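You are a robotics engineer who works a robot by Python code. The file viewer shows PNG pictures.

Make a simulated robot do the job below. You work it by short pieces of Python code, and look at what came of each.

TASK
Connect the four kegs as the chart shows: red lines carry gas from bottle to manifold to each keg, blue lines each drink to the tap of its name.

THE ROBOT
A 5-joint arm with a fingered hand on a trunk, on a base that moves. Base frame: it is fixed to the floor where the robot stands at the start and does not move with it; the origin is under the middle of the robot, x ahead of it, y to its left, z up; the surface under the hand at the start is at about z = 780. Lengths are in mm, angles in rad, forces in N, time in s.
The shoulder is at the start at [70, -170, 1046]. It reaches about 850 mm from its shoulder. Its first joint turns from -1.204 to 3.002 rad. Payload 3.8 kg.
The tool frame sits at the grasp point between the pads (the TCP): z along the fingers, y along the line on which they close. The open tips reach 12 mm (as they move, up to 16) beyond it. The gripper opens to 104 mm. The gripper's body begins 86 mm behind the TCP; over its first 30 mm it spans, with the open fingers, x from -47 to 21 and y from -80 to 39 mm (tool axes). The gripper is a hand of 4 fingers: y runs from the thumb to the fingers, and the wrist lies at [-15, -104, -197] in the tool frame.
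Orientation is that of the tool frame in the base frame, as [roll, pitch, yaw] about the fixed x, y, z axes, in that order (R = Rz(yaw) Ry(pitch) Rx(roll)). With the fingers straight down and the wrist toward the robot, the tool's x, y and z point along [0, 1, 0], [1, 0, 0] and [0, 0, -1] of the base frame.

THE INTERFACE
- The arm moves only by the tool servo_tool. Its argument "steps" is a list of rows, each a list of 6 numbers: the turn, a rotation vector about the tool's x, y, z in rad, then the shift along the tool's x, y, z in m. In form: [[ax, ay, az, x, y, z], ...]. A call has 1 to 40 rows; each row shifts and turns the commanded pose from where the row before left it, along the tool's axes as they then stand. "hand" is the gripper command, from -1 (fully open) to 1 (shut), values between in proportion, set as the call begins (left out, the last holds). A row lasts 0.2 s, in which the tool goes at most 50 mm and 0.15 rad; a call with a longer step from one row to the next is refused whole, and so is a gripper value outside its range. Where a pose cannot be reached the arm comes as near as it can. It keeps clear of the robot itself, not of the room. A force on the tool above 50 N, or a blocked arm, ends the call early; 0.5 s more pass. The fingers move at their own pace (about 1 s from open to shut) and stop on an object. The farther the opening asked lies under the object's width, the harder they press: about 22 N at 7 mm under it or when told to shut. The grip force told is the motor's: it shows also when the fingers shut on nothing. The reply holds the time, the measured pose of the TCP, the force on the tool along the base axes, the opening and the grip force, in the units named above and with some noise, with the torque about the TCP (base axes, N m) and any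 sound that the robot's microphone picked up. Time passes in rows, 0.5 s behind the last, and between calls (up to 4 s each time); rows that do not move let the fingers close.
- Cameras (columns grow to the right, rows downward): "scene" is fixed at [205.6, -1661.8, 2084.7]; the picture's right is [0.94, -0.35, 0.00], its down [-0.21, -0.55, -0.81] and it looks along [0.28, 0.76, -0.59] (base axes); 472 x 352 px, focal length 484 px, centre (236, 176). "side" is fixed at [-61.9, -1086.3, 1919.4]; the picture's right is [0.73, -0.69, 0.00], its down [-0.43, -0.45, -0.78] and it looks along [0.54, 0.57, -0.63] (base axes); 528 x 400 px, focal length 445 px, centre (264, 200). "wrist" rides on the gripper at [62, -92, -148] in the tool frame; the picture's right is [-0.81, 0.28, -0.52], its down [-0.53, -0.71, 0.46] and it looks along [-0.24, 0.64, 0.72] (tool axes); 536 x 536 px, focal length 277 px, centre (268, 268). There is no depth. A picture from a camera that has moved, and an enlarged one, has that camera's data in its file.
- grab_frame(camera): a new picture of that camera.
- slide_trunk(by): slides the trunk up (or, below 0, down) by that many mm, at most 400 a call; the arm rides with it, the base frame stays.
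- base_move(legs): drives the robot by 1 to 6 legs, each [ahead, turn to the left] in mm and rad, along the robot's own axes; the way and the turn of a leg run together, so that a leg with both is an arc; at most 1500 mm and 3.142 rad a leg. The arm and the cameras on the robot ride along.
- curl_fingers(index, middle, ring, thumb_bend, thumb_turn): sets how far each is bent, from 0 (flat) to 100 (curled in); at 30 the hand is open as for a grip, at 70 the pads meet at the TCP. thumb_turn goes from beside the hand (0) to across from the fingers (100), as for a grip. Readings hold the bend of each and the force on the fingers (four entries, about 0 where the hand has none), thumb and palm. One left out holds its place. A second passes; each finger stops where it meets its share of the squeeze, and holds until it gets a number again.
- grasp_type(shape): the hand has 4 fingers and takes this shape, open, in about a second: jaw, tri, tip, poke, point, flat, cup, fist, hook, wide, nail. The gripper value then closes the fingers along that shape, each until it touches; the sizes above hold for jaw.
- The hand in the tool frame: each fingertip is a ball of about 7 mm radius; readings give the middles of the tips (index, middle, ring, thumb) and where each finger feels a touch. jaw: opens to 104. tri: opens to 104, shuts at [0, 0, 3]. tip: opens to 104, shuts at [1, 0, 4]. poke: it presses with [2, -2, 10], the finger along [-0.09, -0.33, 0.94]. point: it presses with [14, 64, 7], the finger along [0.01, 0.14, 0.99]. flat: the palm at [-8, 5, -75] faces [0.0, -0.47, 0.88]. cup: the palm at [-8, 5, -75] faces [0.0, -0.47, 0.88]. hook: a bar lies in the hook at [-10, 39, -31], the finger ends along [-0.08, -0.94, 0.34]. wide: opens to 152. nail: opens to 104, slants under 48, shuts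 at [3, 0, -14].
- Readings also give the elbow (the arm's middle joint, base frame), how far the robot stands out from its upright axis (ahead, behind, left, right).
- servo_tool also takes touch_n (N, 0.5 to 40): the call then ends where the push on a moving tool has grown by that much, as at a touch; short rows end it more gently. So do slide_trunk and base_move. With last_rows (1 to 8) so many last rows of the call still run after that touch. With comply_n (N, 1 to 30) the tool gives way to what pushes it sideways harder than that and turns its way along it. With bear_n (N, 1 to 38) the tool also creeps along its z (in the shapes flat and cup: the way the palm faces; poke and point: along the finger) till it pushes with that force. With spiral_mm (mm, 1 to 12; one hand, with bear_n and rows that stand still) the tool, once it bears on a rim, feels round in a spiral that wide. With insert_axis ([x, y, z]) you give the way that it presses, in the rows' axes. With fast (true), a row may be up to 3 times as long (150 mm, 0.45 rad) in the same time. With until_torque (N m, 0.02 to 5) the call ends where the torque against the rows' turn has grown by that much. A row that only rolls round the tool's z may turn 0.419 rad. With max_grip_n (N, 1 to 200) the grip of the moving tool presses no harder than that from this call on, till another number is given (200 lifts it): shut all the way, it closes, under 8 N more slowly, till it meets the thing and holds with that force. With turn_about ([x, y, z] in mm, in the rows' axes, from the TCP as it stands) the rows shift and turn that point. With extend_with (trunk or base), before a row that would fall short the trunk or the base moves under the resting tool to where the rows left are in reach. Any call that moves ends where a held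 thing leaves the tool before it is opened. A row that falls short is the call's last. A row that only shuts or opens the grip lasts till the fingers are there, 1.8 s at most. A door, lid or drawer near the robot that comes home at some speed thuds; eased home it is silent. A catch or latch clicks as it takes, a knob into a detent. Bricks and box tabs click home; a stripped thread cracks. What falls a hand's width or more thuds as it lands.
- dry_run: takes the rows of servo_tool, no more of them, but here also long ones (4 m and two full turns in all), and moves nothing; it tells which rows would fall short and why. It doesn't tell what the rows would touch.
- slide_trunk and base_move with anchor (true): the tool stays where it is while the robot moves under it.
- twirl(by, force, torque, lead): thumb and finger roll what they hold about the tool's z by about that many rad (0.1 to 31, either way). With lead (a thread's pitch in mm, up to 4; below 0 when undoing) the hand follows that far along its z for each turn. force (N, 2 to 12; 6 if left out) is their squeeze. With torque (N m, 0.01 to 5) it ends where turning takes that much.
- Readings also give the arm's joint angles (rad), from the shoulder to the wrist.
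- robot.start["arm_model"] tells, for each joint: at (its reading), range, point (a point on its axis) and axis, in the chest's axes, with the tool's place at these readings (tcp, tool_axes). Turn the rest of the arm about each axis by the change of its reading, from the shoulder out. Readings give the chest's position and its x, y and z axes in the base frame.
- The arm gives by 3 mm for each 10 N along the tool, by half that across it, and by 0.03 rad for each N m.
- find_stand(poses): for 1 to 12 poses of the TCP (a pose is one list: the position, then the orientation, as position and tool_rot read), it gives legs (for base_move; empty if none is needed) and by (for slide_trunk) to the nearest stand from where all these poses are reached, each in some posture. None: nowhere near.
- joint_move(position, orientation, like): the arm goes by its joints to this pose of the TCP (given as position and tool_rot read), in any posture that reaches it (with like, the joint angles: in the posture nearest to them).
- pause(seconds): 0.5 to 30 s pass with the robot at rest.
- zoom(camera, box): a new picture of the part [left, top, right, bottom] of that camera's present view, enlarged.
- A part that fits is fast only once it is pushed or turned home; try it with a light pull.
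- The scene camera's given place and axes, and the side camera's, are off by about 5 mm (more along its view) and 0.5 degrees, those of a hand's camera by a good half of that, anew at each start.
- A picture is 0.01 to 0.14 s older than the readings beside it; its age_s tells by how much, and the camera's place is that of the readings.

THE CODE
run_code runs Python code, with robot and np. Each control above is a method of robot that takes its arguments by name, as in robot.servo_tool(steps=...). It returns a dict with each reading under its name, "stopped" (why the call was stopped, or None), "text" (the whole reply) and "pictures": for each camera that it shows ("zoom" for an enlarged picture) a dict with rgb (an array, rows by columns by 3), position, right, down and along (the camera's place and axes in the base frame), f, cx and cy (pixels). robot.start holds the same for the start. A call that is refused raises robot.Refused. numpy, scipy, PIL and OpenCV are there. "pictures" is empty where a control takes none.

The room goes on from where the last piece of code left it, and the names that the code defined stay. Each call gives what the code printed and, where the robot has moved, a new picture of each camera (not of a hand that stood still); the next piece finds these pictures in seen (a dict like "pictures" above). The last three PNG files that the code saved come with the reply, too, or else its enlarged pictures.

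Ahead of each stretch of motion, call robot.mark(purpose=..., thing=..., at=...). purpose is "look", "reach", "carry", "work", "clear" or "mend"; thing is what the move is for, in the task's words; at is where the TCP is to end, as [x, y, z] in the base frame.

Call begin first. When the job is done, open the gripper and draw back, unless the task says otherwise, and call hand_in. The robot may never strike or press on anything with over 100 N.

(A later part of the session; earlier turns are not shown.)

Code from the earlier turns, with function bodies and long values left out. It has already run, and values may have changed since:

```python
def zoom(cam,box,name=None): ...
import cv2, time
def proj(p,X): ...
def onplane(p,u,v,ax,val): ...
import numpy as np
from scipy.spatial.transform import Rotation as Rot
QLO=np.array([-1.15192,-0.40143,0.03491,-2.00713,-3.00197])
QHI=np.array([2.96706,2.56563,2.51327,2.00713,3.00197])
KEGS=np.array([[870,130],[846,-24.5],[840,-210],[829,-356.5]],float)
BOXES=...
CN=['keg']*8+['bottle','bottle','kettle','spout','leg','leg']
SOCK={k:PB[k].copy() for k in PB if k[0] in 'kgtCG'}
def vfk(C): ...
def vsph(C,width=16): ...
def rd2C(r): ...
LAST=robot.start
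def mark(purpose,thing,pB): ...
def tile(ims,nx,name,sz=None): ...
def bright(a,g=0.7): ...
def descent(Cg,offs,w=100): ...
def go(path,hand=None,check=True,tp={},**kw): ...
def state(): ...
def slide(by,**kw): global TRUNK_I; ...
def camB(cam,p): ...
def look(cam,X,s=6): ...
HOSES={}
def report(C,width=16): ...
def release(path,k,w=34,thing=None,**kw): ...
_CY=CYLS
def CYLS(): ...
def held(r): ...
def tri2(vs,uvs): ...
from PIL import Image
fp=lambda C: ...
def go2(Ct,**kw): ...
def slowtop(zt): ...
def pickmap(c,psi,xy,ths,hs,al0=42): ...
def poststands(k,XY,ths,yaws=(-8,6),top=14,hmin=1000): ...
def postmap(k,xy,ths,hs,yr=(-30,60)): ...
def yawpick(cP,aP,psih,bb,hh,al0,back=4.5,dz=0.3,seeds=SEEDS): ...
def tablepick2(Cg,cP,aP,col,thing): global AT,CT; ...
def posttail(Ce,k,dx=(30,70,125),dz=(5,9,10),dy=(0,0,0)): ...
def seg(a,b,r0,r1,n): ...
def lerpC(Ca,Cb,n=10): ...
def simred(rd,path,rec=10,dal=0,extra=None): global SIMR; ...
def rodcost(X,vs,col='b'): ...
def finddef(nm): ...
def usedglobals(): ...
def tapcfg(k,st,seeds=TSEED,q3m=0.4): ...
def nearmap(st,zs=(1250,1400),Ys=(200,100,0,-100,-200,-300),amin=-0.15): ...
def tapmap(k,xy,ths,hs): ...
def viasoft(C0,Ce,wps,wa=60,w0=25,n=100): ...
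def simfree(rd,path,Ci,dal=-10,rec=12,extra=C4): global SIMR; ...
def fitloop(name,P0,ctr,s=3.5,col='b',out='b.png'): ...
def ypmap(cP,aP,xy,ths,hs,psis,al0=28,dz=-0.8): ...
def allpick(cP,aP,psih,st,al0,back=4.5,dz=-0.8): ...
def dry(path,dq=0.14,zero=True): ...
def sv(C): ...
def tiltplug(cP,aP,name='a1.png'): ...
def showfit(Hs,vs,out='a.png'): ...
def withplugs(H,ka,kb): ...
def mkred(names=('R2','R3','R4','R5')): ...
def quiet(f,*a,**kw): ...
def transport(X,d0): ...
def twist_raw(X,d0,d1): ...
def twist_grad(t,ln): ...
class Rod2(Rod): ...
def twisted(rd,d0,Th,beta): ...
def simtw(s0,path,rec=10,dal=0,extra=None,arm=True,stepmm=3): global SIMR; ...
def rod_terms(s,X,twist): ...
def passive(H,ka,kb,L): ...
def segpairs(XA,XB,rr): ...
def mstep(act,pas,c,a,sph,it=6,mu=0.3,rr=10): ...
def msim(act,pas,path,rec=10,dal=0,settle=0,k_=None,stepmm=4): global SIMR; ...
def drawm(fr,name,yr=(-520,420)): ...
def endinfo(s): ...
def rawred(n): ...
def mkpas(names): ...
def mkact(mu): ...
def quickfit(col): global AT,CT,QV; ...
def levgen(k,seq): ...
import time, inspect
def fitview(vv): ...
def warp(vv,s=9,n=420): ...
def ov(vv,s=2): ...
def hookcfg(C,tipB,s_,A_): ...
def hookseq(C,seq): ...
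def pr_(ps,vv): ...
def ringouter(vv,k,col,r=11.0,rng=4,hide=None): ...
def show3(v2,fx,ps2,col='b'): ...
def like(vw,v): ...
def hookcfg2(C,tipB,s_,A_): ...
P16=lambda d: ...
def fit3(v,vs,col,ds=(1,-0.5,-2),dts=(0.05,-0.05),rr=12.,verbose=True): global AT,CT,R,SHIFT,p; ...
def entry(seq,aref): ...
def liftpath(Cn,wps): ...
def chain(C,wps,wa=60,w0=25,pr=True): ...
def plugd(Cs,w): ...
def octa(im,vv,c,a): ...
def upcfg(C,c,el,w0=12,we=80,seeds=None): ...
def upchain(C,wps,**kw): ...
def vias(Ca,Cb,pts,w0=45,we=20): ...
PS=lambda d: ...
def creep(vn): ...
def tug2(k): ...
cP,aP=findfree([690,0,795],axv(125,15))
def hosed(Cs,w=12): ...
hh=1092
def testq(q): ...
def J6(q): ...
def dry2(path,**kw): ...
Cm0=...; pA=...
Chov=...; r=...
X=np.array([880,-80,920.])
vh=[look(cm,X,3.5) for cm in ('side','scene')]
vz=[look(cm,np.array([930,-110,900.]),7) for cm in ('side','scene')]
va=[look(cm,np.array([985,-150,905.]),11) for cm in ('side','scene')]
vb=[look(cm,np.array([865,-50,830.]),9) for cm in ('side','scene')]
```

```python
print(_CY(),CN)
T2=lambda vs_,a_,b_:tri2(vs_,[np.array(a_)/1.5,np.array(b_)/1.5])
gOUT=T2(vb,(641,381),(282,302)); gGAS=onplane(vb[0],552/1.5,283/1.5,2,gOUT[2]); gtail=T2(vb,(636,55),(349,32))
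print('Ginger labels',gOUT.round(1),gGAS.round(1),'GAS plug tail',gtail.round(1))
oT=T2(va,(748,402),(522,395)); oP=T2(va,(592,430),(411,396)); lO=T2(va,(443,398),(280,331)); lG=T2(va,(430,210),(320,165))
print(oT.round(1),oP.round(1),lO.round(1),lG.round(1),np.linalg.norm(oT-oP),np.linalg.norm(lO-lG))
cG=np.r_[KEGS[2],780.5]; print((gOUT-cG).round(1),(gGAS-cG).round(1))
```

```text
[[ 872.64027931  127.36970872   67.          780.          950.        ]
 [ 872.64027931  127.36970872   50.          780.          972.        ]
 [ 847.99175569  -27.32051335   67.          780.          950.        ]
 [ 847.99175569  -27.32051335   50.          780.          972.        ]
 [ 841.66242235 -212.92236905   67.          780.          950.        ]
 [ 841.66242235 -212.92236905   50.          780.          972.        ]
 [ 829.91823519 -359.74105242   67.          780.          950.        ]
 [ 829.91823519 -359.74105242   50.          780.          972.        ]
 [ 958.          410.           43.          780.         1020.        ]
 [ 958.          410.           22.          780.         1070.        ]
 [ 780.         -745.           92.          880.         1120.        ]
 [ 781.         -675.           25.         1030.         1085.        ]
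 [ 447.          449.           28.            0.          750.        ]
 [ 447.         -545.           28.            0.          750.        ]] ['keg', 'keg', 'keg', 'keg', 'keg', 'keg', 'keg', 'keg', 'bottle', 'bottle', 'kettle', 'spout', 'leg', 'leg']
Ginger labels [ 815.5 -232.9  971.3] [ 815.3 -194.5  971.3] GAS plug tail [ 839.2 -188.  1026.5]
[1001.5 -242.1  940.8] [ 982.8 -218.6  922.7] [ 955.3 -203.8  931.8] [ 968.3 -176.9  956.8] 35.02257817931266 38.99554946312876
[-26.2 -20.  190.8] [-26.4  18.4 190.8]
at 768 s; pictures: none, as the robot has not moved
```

```python
import time, inspect
vS=camB('side',robot.grab_frame(camera='side')['pictures']['side']); vC=camB('scene',robot.grab_frame(camera='scene')['pictures']['scene']); vW=camB('wrist',robot.grab_frame(camera='wrist')['pictures']['wrist']) if True else None
print(vS['position'],vC['position'],vW['position'],vW['along'])
k1=look('side',[900,-130,880],3.2); k2=look('scene',[900,-130,880],4)
print(k1['rgb'].shape,k2['rgb'].shape)
tile([cv2.resize(vS['rgb'],None,fx=1.7,fy=1.7),cv2.resize(vC['rgb'],None,fx=1.9,fy=1.9)],2,'a.png')
tile([bright(k1['rgb']) if False else k1['rgb'],k2['rgb']],2,'b.png')
Image.fromarray(cv2.resize(vW['rgb'],None,fx=1.6,fy=1.6)).save('c.png')
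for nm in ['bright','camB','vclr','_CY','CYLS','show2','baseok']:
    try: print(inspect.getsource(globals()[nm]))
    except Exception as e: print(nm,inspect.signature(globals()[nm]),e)
print(BOXES); print(KEGS)
```

```text
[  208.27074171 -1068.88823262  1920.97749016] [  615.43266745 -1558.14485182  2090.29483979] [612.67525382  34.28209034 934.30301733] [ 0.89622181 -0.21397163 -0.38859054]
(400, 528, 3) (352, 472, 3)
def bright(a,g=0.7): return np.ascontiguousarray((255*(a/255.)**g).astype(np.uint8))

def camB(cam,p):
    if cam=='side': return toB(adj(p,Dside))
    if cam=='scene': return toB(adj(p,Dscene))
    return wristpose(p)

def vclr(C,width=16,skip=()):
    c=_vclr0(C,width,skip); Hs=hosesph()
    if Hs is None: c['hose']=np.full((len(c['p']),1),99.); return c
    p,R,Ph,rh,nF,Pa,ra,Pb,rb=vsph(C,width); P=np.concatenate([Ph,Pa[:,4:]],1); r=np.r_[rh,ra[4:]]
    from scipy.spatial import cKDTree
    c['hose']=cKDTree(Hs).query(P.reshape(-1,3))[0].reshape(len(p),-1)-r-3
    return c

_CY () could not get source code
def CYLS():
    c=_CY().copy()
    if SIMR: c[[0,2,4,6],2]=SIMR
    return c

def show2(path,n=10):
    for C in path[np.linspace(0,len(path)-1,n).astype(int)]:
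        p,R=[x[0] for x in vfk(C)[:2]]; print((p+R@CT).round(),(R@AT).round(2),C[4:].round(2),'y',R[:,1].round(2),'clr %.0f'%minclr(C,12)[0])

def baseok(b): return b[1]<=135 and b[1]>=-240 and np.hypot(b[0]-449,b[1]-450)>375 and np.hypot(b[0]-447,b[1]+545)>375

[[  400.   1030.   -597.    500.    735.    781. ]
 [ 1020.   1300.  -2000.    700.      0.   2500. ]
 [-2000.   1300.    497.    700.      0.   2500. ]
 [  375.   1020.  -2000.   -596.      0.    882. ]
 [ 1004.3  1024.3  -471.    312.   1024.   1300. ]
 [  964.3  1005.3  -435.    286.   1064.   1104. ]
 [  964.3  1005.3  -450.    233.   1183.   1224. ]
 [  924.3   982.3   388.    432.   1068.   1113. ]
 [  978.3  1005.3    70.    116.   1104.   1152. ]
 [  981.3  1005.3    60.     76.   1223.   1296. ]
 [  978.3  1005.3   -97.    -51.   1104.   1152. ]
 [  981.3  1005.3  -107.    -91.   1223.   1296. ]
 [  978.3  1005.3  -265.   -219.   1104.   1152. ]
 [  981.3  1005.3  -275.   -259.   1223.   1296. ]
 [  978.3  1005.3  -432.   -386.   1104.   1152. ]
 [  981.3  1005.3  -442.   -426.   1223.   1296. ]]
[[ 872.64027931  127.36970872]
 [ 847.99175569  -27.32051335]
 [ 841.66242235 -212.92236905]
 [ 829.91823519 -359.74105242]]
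at 768 s; pictures: a.png, b.png, c.png
```

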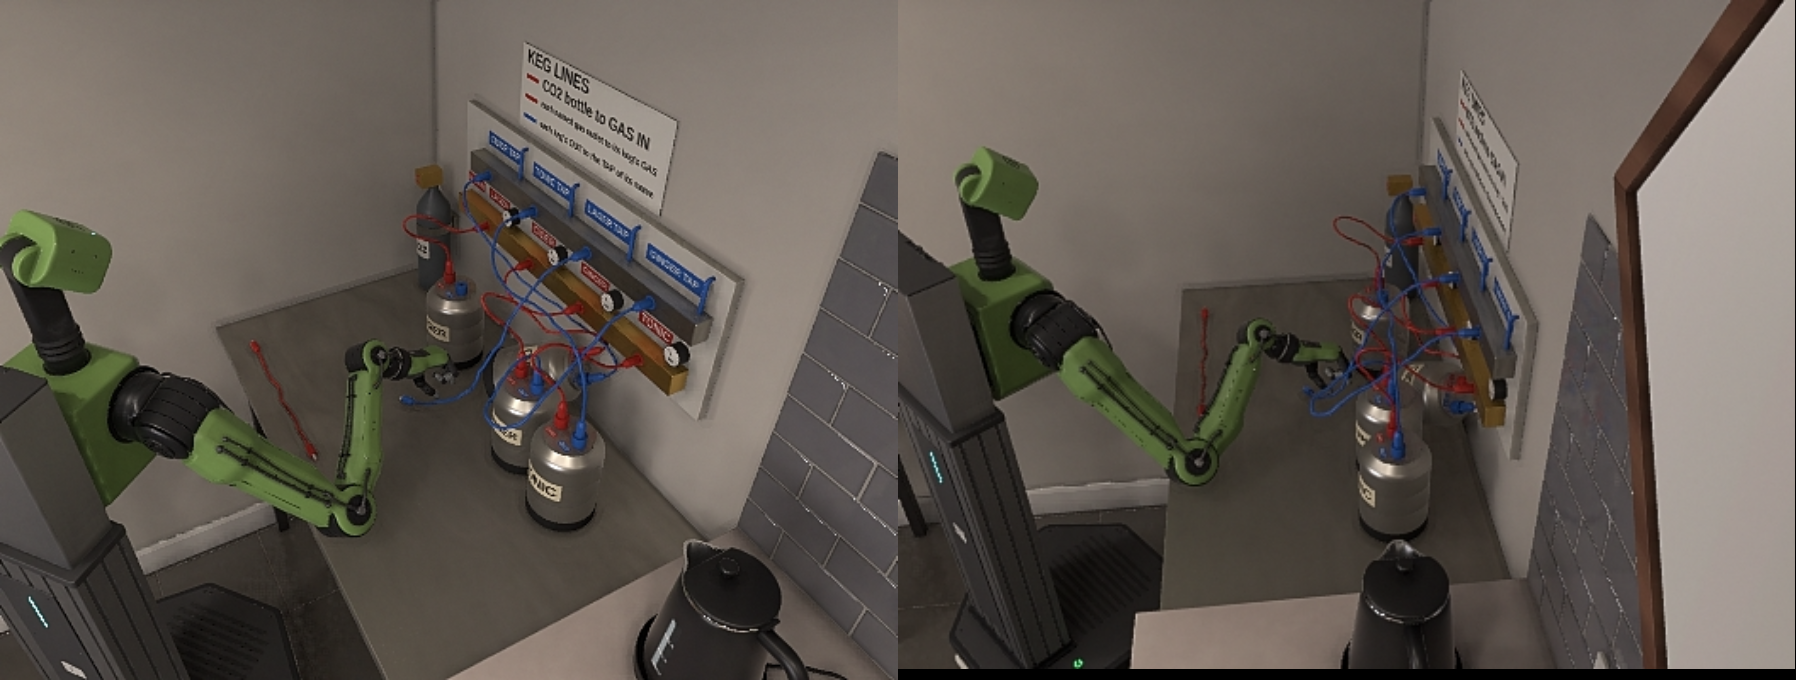

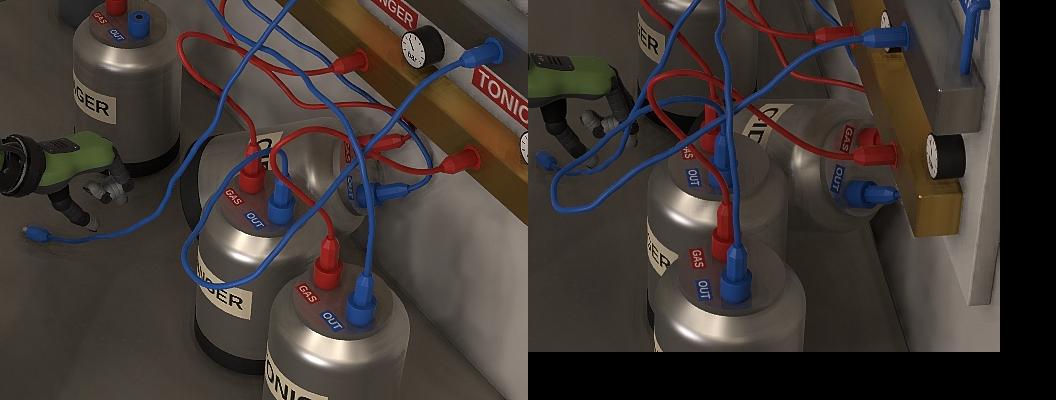

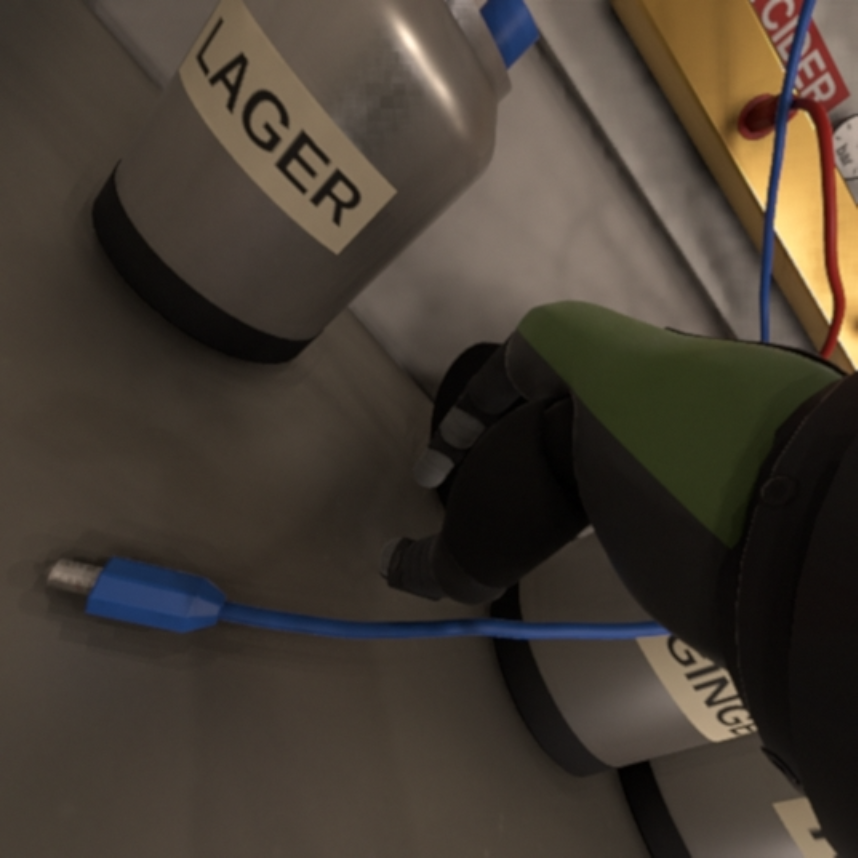

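```python
ka=look('side',[880,-80,860],6); kb=look('side',[960,-190,920],6); kc=look('scene',[880,-80,880],6); kd=look('scene',[960,-190,920],6)
def zw(box): 
    z=robot.zoom(camera='wrist',box=box)['pictures']['zoom']; return z
up=lambda v,s=1.75,g=0.6: bright(cv2.resize(v['rgb'],None,fx=s,fy=s,interpolation=cv2.INTER_CUBIC),g)
tile([up(ka),up(kb),up(kc),up(kd)],2,'a.png')
kw_=camB('wrist',zoom('wrist',[230,180,430,400]))
Image.fromarray(up(kw_,1.8,0.45)).save('b.png')
```

```text
at 768 s; pictures: a.png, b.png
```

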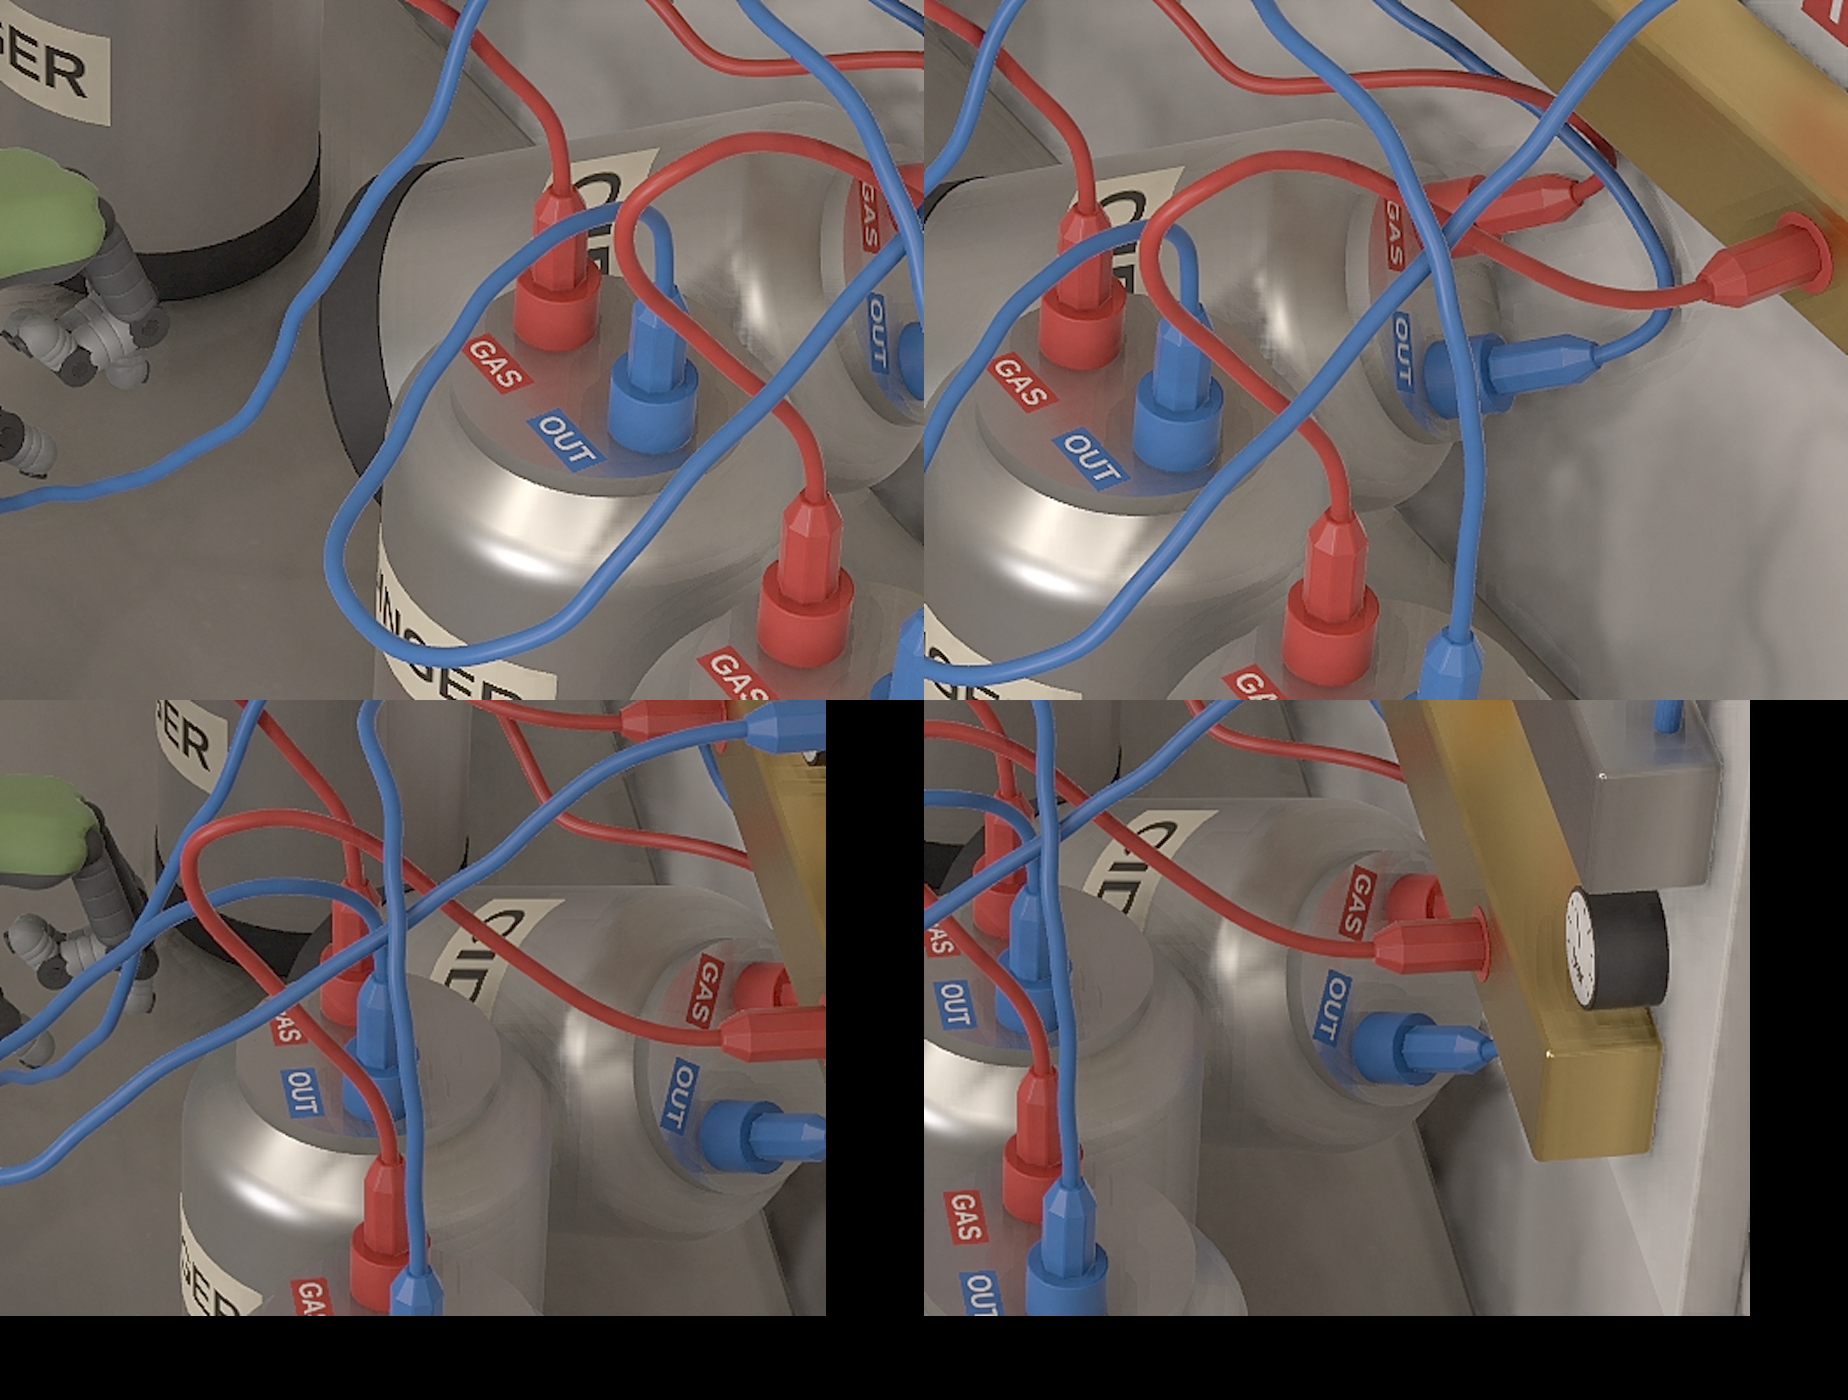

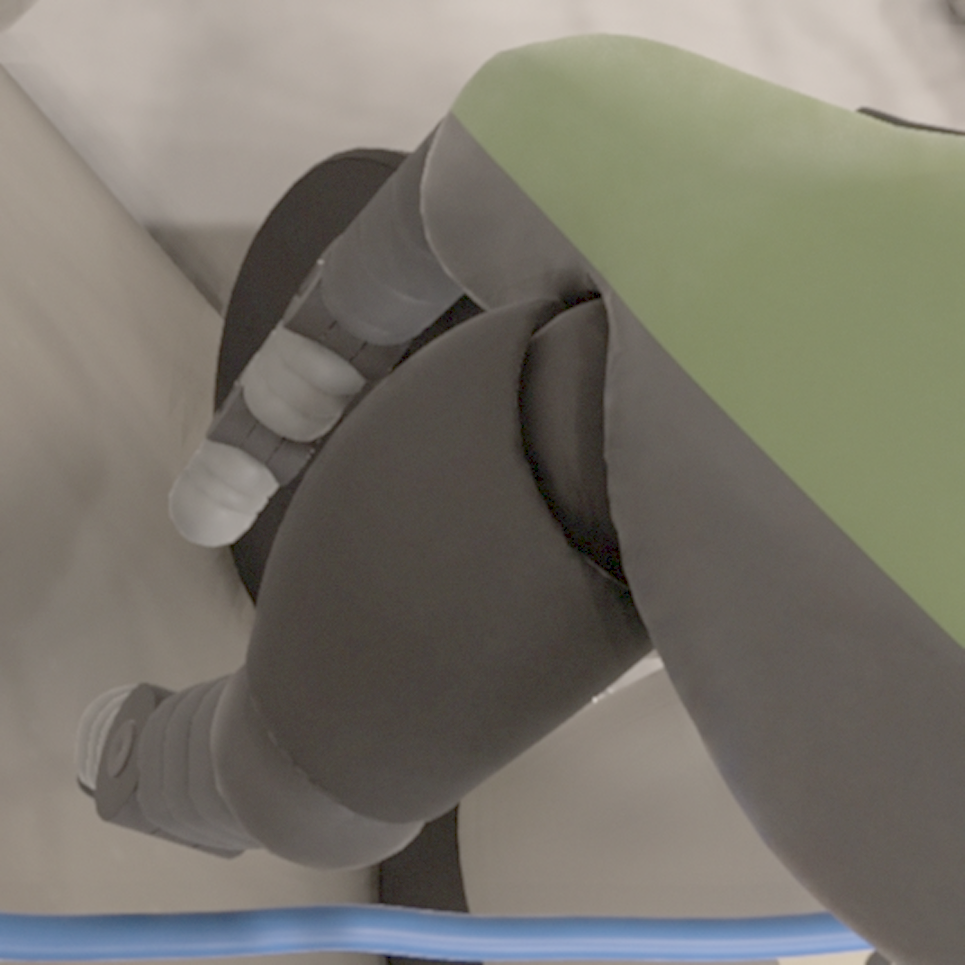

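```python
from scipy.optimize import least_squares
def circ(r,z,n=72): 
    t=np.linspace(0,2*np.pi,n,endpoint=False); return np.c_[r*np.cos(t),r*np.sin(t),np.full(n,z)]
def drawkeg(im,v,s,p,R,prof,col=(0,255,0)):
    for r,z in prof:
        uv=(proj(v,circ(r,z,120)@R.T+p)+0.0)*s
        for a in uv: cv2.circle(im,(int(a[0]),int(a[1])),1,col,-1)
    return im
kt=look('side',[830,-360,880],3.5); kt2=look('scene',[830,-360,880],4); kl=look('side',[873,127,890],5)
prof=[(66,0),(66,20),(65,150),(60,170),(47,180),(47,190.5)]
ims=[]
for v,kk in ((kt,3),(kt2,3),(kl,0),(vW,0)):
    s=1.75 if v is not vW else 1.3
    ims.append(drawkeg(up(v,s),v,s,np.r_[KEGS[kk],780.5],np.eye(3),prof))
tile(ims,2,'a.png')
```

```text
at 768 s; pictures: a.png
```

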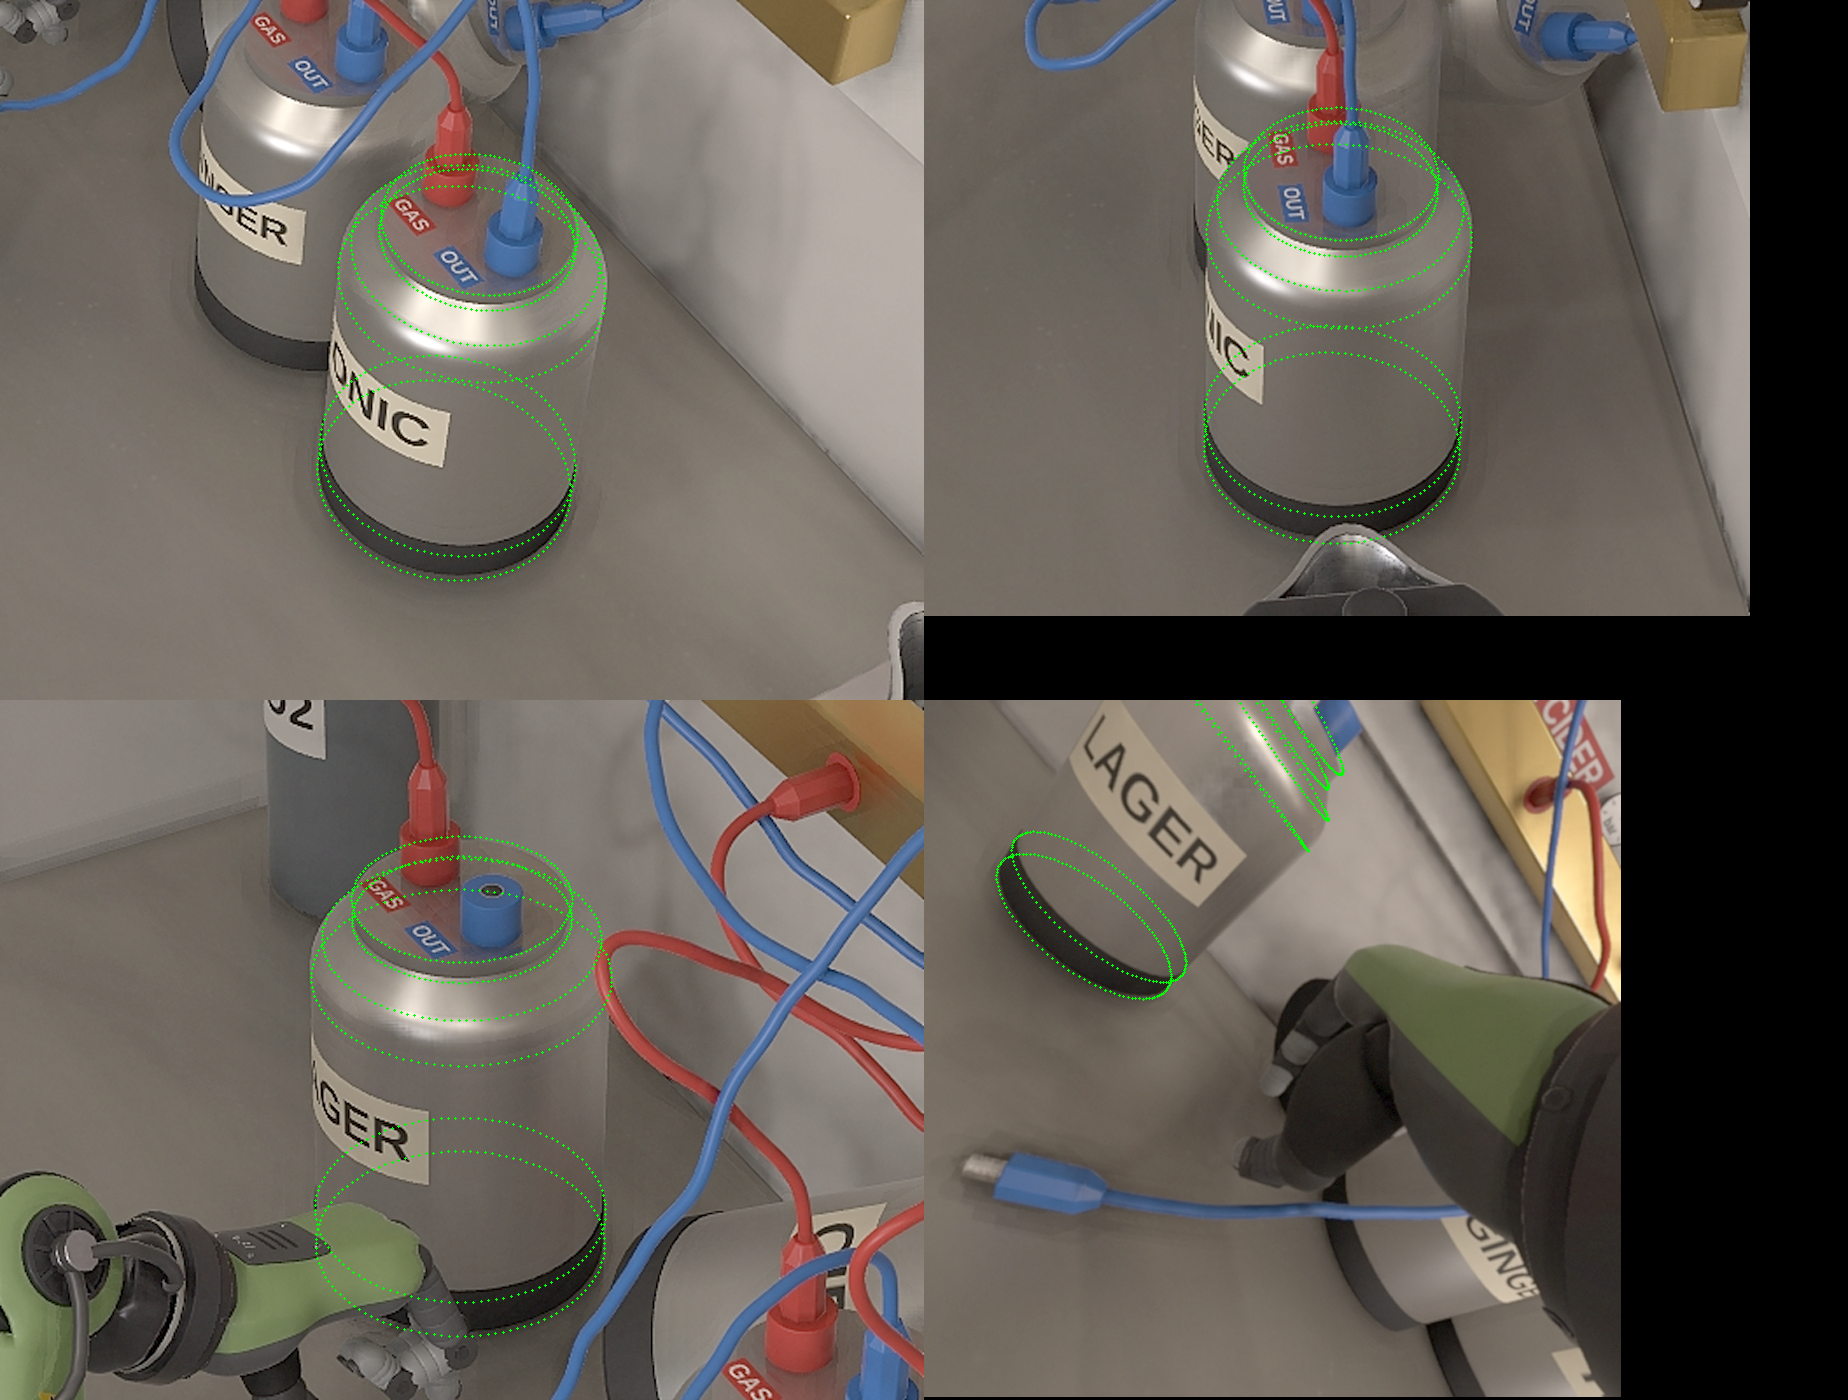

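```python
def kres(x,verbose=False):
    p=x[:3]; R=Rot.from_rotvec(x[3:6]).as_matrix(); r=[]
    def pt(v,s,L,uv,w=1): r.extend(w*(proj(v,R@np.array(L,float)+p)*s-np.array(uv))/ (v['f']*s/np.linalg.norm(v['position']-p)))
    def cr(v,s,rad,z,uvs,w=1):
        c=proj(v,circ(rad,z,720)@R.T+p)*s
        for uv in uvs: r.append(w*np.linalg.norm(c-np.array(uv),axis=1).min()/(v['f']*s/np.linalg.norm(v['position']-p)))
    cr(ka,1.75,65,0,[(320,320),(327,265),(345,215),(375,185),(325,390),(340,440)])
    cr(ka,1.75,65,23.5,[(379,320),(384,265),(400,210),(425,175),(383,380)])
    cr(kw_,1.8,65,0,[(217,400),(225,320),(245,255),(280,195),(330,157),(235,560),(255,600)])
    pt(kb,1.75,(0,-26,246),(673,355)); pt(kb,1.75,(0,26,247),(656,190),0.7)
    pt(kb,1.75,(-26.2,-20,190.8),(478,353)); pt(kb,1.75,(-26.4,18.4,190.8),(470,233))
    pt(kc,1.75,(-26.2,-20,190.8),(680,397)); pt(kc,1.75,(-26.4,18.4,190.8),(706,292))
    pt(kd,1.75,(0,-26,246),(566,349))
    return np.array(r)
A_=np.array([(0,-26,246),(0,-26,211),(-26.2,-20,190.8),(-26.4,18.4,190.8),(0,0,0)],float); B_=np.array([(1001.5,-242.1,940.8),(982.8,-218.6,922.7),(955.3,-203.8,931.8),(968.3,-176.9,956.8),(865,-50,830)])
Rk=Rot.align_vectors(B_-B_.mean(0),A_-A_.mean(0))[0]; x0_=np.r_[B_.mean(0)-Rk.apply(A_.mean(0)),Rk.as_rotvec()]
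so=least_squares(kres,x0_,loss='soft_l1',f_scale=1.5,diff_step=1e-4,x_scale=[1,1,1,.01,.01,.01]); KP=so.x[:3]; KR=Rot.from_rotvec(so.x[3:]).as_matrix()
print(KP.round(1),KR.round(3),so.fun.round(1)); print('tilt',np.degrees(np.arccos(KR[2,2])),'dir',np.degrees(np.arctan2(KR[1,2],KR[0,2])))
prof=[(65,0),(65,23.5),(65,160),(60,172),(47,180),(47,190.5)]
bc=circ(65,0,360)@KR.T+KP; print('lowest',bc[bc[:,2].argmin()],'highest',bc[bc[:,2].argmax()])
allp=np.concatenate([circ(r,z,180) for r,z in [(65,z) for z in np.arange(0,165,5)]+[(60,172),(47,190)]])@KR.T+KP
print('max X',allp[allp[:,0].argmax()]); d=np.hypot(*(allp[:,:2]-KEGS[2]).T); print('ginger gap',d.min()-65,allp[d.argmin()]); d=np.hypot(*(allp[:,:2]-KEGS[0]).T); print('lager gap',d.min()-65)
for L in ((0,-26,246),(0,26,246),(0,26,211),(0,-26,211),(0,0,190)): print(L,(KR@L+KP).round(1))
ims=[drawkeg(up(v,s),v,s,KP,KR,prof) for v,s in ((ka,1.75),(kb,1.75),(kc,1.75),(kw_,1.3))]
tile(ims,2,'a.png')
```

```text
[884.7 -54.4 833.5] [[ 0.791  0.338  0.51 ]
 [ 0.147  0.704 -0.695]
 [-0.594  0.624  0.507]] [ 0.1  0.2  0.3  0.2  0.7  0.6  0.8  1.1  0.4  0.7  0.3  0.3  0.2  0.2  0.2  0.1  0.2  1.3  1.2 -0.1  2.3  0.7  0.6 -0.7  0.1 -0.1 -0.2 -0.6 -0.8  0.1 -0.7  0. ]
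tilt 59.51043680397749 dir -53.70471064326546
lowest [904.57782513 -80.64808403 777.44312508] highest [864.72842729 -28.07970403 889.46361836]
max X [1023.99027346 -148.5696113   903.41366211]
ginger gap -1.476767846277923 [ 893.62755969 -176.38710492  893.9082768 ]
lager gap 75.05853308597875
(0, -26, 246) [1001.4 -243.5  942. ]
(0, 26, 246) [1018.9 -206.9  974.5]
(0, 26, 211) [1001.1 -182.6  956.7]
(0, -26, 211) [ 983.5 -219.2  924.3]
(0, 0, 190) [ 981.6 -186.3  929.9]
at 768 s; pictures: a.png
```

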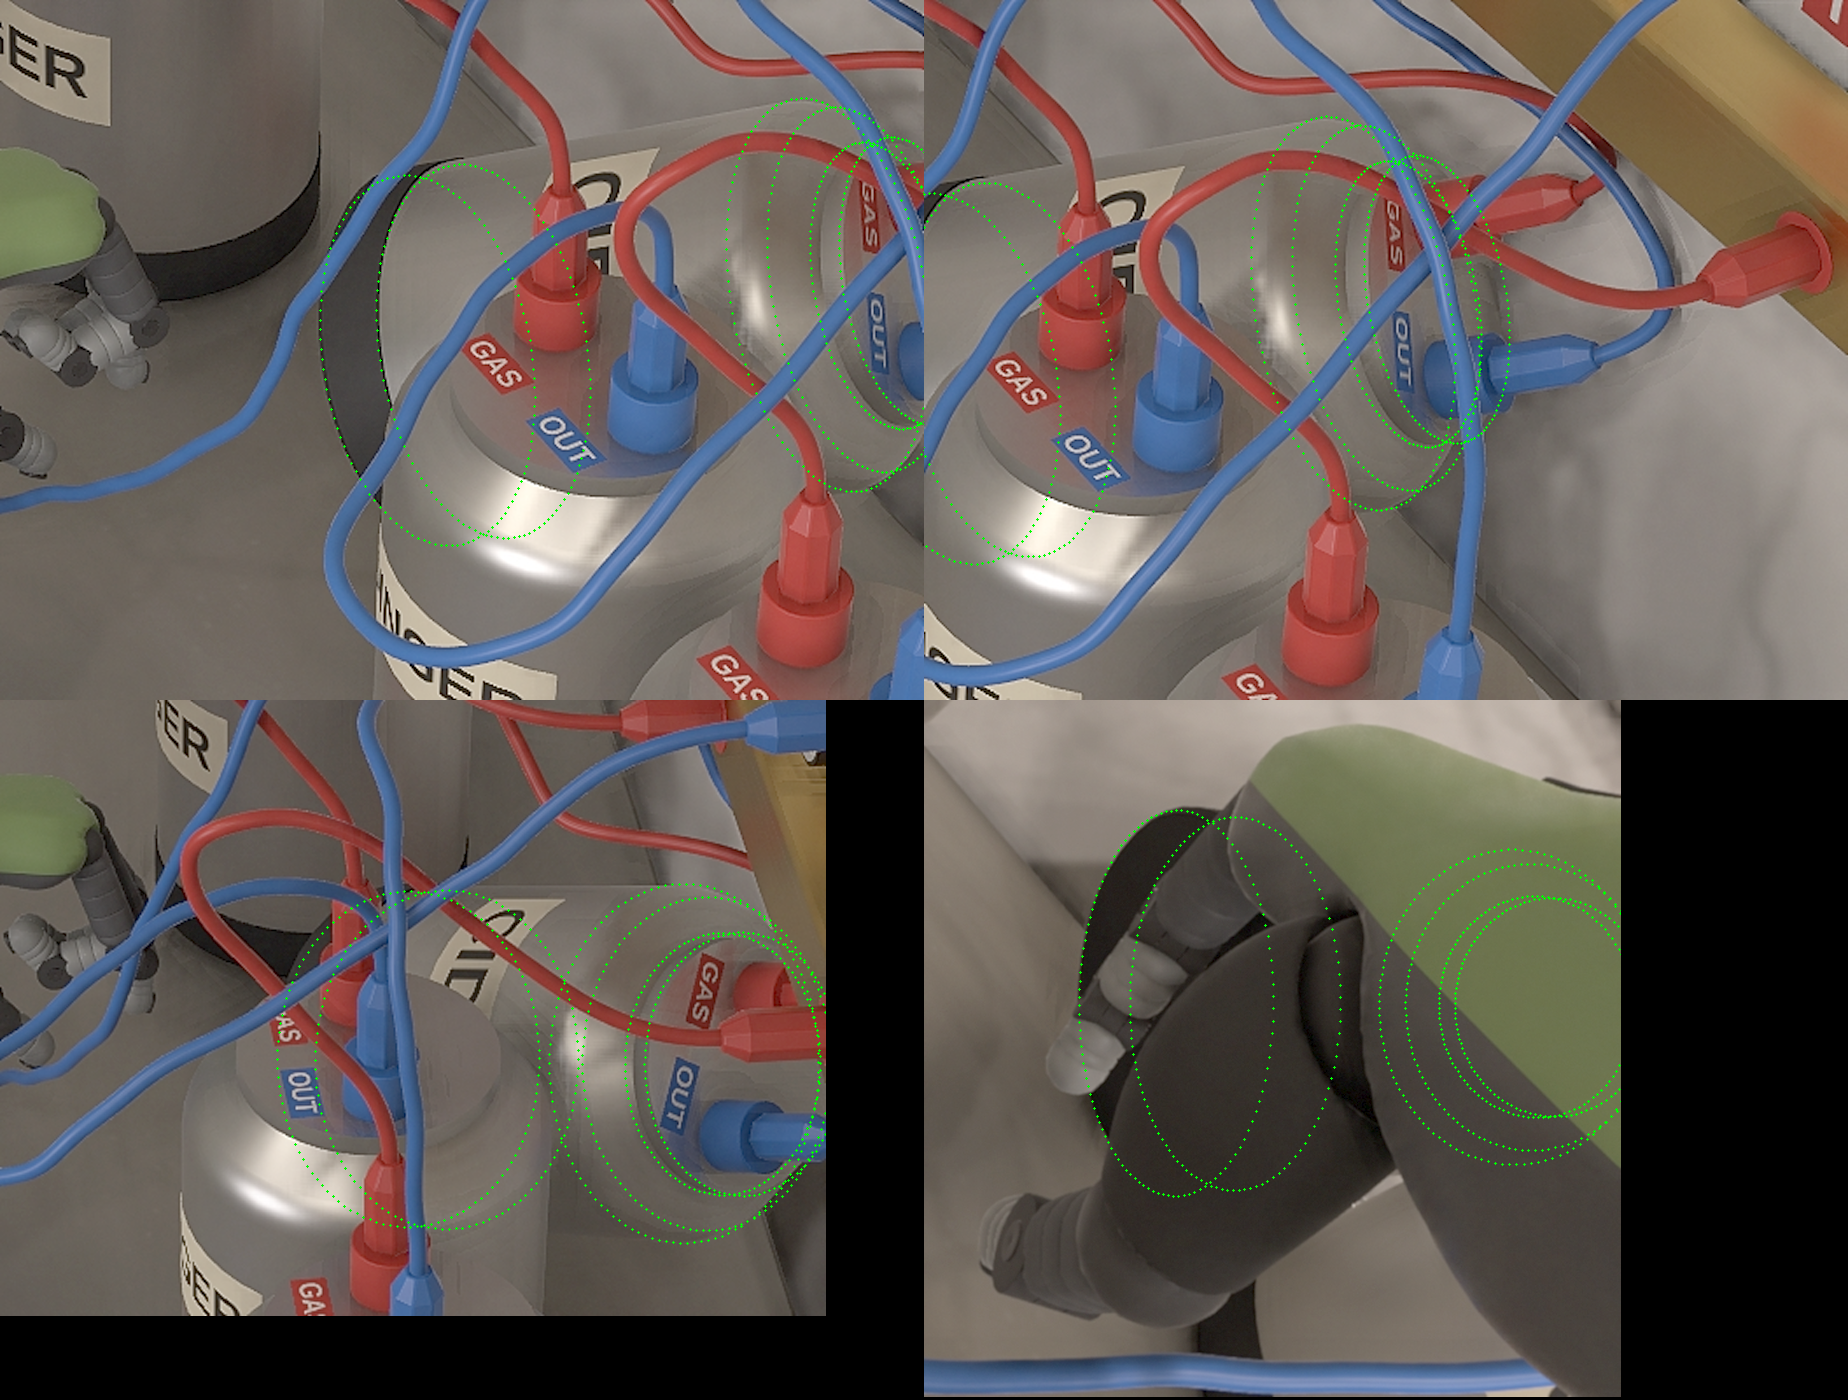

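```python
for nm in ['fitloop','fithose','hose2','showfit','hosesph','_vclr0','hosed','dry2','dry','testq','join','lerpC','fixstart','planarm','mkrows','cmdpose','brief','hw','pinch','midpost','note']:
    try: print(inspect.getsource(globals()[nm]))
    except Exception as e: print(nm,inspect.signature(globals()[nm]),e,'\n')
C0=state(); out=vsph(C0,104); p_,R_=out[0][0],out[1][0]
np.set_printoptions(suppress=True,linewidth=200)
print(np.c_[(out[2][0]-p_)@R_,out[3]].round(0),out[4]); print(np.c_[out[5][0],out[6]].round(0)); print(R_.round(2)); print(QLO,QHI); print({k:v.shape for k,v in HOSES.items()})
print(LAST['text'])
```

```text
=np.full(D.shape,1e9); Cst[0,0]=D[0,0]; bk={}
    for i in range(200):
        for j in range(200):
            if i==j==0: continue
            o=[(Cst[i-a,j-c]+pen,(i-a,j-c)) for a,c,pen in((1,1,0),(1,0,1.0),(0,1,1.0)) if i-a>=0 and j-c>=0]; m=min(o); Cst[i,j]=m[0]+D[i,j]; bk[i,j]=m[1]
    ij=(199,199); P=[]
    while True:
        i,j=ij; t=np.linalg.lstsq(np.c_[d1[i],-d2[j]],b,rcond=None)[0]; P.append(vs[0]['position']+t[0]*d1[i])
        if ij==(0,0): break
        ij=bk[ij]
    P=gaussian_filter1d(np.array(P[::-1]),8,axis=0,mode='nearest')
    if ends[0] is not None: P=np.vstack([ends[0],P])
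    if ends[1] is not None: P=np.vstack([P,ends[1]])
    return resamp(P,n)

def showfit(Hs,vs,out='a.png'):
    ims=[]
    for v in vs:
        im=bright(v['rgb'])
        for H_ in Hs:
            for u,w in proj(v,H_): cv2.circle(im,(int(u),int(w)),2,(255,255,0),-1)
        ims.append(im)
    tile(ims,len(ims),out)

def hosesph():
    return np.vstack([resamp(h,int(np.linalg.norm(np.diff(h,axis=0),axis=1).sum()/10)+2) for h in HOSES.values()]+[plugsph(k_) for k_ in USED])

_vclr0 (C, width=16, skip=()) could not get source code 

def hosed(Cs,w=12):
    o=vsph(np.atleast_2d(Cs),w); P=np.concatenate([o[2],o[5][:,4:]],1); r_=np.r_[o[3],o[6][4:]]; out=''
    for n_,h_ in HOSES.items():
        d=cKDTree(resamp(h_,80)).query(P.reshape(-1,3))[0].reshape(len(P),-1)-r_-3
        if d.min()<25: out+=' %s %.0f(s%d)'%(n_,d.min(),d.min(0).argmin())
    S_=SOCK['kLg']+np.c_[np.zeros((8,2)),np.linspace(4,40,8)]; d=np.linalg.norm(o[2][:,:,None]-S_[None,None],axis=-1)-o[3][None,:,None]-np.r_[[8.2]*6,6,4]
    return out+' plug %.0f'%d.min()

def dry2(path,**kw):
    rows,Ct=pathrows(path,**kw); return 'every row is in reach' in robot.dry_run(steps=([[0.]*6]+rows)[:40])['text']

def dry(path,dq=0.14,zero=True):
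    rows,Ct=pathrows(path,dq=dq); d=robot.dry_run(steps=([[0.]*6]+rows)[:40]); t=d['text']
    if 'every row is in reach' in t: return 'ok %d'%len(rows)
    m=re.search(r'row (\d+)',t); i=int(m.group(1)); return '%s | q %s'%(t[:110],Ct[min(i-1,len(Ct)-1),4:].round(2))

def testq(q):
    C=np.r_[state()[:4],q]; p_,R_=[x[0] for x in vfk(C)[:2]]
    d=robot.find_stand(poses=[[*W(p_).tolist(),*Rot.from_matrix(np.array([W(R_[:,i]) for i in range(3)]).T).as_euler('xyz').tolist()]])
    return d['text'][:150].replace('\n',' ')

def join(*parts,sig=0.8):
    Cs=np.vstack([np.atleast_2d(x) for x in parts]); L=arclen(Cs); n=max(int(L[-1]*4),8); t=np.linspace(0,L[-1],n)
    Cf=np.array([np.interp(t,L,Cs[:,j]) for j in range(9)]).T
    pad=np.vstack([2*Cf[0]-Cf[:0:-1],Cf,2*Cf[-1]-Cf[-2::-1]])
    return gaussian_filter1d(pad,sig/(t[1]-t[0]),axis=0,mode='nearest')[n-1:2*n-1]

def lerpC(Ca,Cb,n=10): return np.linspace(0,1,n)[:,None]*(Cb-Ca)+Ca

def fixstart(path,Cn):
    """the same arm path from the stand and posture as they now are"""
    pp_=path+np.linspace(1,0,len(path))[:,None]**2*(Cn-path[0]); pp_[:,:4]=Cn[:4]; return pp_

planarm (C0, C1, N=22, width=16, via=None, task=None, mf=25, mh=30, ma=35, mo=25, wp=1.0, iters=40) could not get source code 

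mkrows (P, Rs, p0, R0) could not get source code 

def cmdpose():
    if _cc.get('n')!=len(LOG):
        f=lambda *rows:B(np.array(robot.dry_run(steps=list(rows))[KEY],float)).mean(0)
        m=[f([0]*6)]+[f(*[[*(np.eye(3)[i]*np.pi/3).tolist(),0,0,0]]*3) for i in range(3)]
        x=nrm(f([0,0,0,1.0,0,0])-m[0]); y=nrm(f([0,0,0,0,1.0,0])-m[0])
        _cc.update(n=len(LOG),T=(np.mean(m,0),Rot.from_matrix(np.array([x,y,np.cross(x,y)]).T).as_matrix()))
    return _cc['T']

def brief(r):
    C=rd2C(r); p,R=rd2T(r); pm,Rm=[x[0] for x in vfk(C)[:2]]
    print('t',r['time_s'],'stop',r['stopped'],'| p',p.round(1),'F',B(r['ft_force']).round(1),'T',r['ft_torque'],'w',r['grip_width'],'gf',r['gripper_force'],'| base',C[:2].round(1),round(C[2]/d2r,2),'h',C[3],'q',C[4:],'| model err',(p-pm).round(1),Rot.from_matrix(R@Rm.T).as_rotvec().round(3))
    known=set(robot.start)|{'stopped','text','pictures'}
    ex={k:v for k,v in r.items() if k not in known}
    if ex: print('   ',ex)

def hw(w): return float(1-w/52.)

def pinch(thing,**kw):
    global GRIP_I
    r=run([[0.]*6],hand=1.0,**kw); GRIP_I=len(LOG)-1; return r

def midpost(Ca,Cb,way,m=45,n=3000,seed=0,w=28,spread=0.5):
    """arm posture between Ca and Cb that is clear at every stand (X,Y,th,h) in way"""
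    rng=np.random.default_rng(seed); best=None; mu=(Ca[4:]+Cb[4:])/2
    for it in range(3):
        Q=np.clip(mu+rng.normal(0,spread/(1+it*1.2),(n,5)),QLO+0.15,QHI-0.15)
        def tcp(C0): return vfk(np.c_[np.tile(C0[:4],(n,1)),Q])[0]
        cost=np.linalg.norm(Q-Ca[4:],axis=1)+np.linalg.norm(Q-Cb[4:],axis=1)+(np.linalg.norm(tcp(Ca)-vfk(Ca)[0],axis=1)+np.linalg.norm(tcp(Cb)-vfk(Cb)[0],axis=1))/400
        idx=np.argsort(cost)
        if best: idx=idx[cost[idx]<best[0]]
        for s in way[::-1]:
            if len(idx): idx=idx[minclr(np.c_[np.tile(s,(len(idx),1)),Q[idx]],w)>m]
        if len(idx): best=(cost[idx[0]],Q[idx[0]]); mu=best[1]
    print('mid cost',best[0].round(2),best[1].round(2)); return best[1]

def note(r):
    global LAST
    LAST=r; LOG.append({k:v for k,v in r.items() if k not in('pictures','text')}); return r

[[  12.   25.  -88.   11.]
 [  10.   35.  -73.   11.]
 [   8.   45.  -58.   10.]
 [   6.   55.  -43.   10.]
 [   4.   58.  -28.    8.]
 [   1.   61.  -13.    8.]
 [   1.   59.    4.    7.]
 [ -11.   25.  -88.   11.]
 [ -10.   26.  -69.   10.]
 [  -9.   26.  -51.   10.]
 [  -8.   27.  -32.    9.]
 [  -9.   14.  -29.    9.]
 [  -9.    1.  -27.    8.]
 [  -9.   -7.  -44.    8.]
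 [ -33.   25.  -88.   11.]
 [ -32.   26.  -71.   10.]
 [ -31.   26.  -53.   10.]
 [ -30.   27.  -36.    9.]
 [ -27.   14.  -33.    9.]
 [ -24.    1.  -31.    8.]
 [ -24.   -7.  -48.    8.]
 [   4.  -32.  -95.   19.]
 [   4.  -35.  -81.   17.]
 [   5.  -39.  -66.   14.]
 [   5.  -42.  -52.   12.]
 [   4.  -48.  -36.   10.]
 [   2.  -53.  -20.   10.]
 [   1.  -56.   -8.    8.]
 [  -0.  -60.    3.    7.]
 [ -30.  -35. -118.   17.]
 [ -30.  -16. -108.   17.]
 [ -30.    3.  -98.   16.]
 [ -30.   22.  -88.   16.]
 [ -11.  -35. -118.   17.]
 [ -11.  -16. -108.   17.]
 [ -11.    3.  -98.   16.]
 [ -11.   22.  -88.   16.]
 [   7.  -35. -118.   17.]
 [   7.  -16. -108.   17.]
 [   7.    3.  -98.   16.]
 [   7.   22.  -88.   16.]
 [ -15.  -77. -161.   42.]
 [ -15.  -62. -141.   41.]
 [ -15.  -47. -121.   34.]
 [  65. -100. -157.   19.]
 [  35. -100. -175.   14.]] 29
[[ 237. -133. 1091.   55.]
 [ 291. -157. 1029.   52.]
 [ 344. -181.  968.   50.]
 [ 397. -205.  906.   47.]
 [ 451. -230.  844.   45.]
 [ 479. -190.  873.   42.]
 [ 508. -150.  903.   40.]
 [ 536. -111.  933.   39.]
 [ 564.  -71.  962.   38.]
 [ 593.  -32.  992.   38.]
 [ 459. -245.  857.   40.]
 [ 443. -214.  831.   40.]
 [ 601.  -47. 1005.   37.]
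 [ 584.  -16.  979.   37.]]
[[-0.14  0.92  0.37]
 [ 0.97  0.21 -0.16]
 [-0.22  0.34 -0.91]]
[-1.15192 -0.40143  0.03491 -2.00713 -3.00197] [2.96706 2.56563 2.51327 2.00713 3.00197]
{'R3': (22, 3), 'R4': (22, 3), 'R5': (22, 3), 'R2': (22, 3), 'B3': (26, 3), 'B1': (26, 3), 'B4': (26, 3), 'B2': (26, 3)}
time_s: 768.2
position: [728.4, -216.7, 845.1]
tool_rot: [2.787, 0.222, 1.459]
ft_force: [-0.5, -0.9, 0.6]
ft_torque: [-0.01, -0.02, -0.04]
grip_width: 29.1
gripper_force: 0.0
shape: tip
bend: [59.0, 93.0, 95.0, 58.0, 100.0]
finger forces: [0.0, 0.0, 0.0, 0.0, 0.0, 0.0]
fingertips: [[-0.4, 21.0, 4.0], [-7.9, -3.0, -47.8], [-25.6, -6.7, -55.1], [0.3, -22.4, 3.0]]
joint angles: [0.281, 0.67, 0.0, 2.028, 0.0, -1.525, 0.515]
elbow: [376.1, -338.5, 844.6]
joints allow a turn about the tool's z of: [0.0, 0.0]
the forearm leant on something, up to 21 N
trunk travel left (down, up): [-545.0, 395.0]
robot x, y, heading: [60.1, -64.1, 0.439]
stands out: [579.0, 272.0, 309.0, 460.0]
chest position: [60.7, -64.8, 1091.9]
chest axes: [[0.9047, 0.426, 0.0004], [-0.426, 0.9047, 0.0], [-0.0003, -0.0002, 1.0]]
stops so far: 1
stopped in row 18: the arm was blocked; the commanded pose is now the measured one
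at 768 s; pictures: none, as the robot has not moved
```

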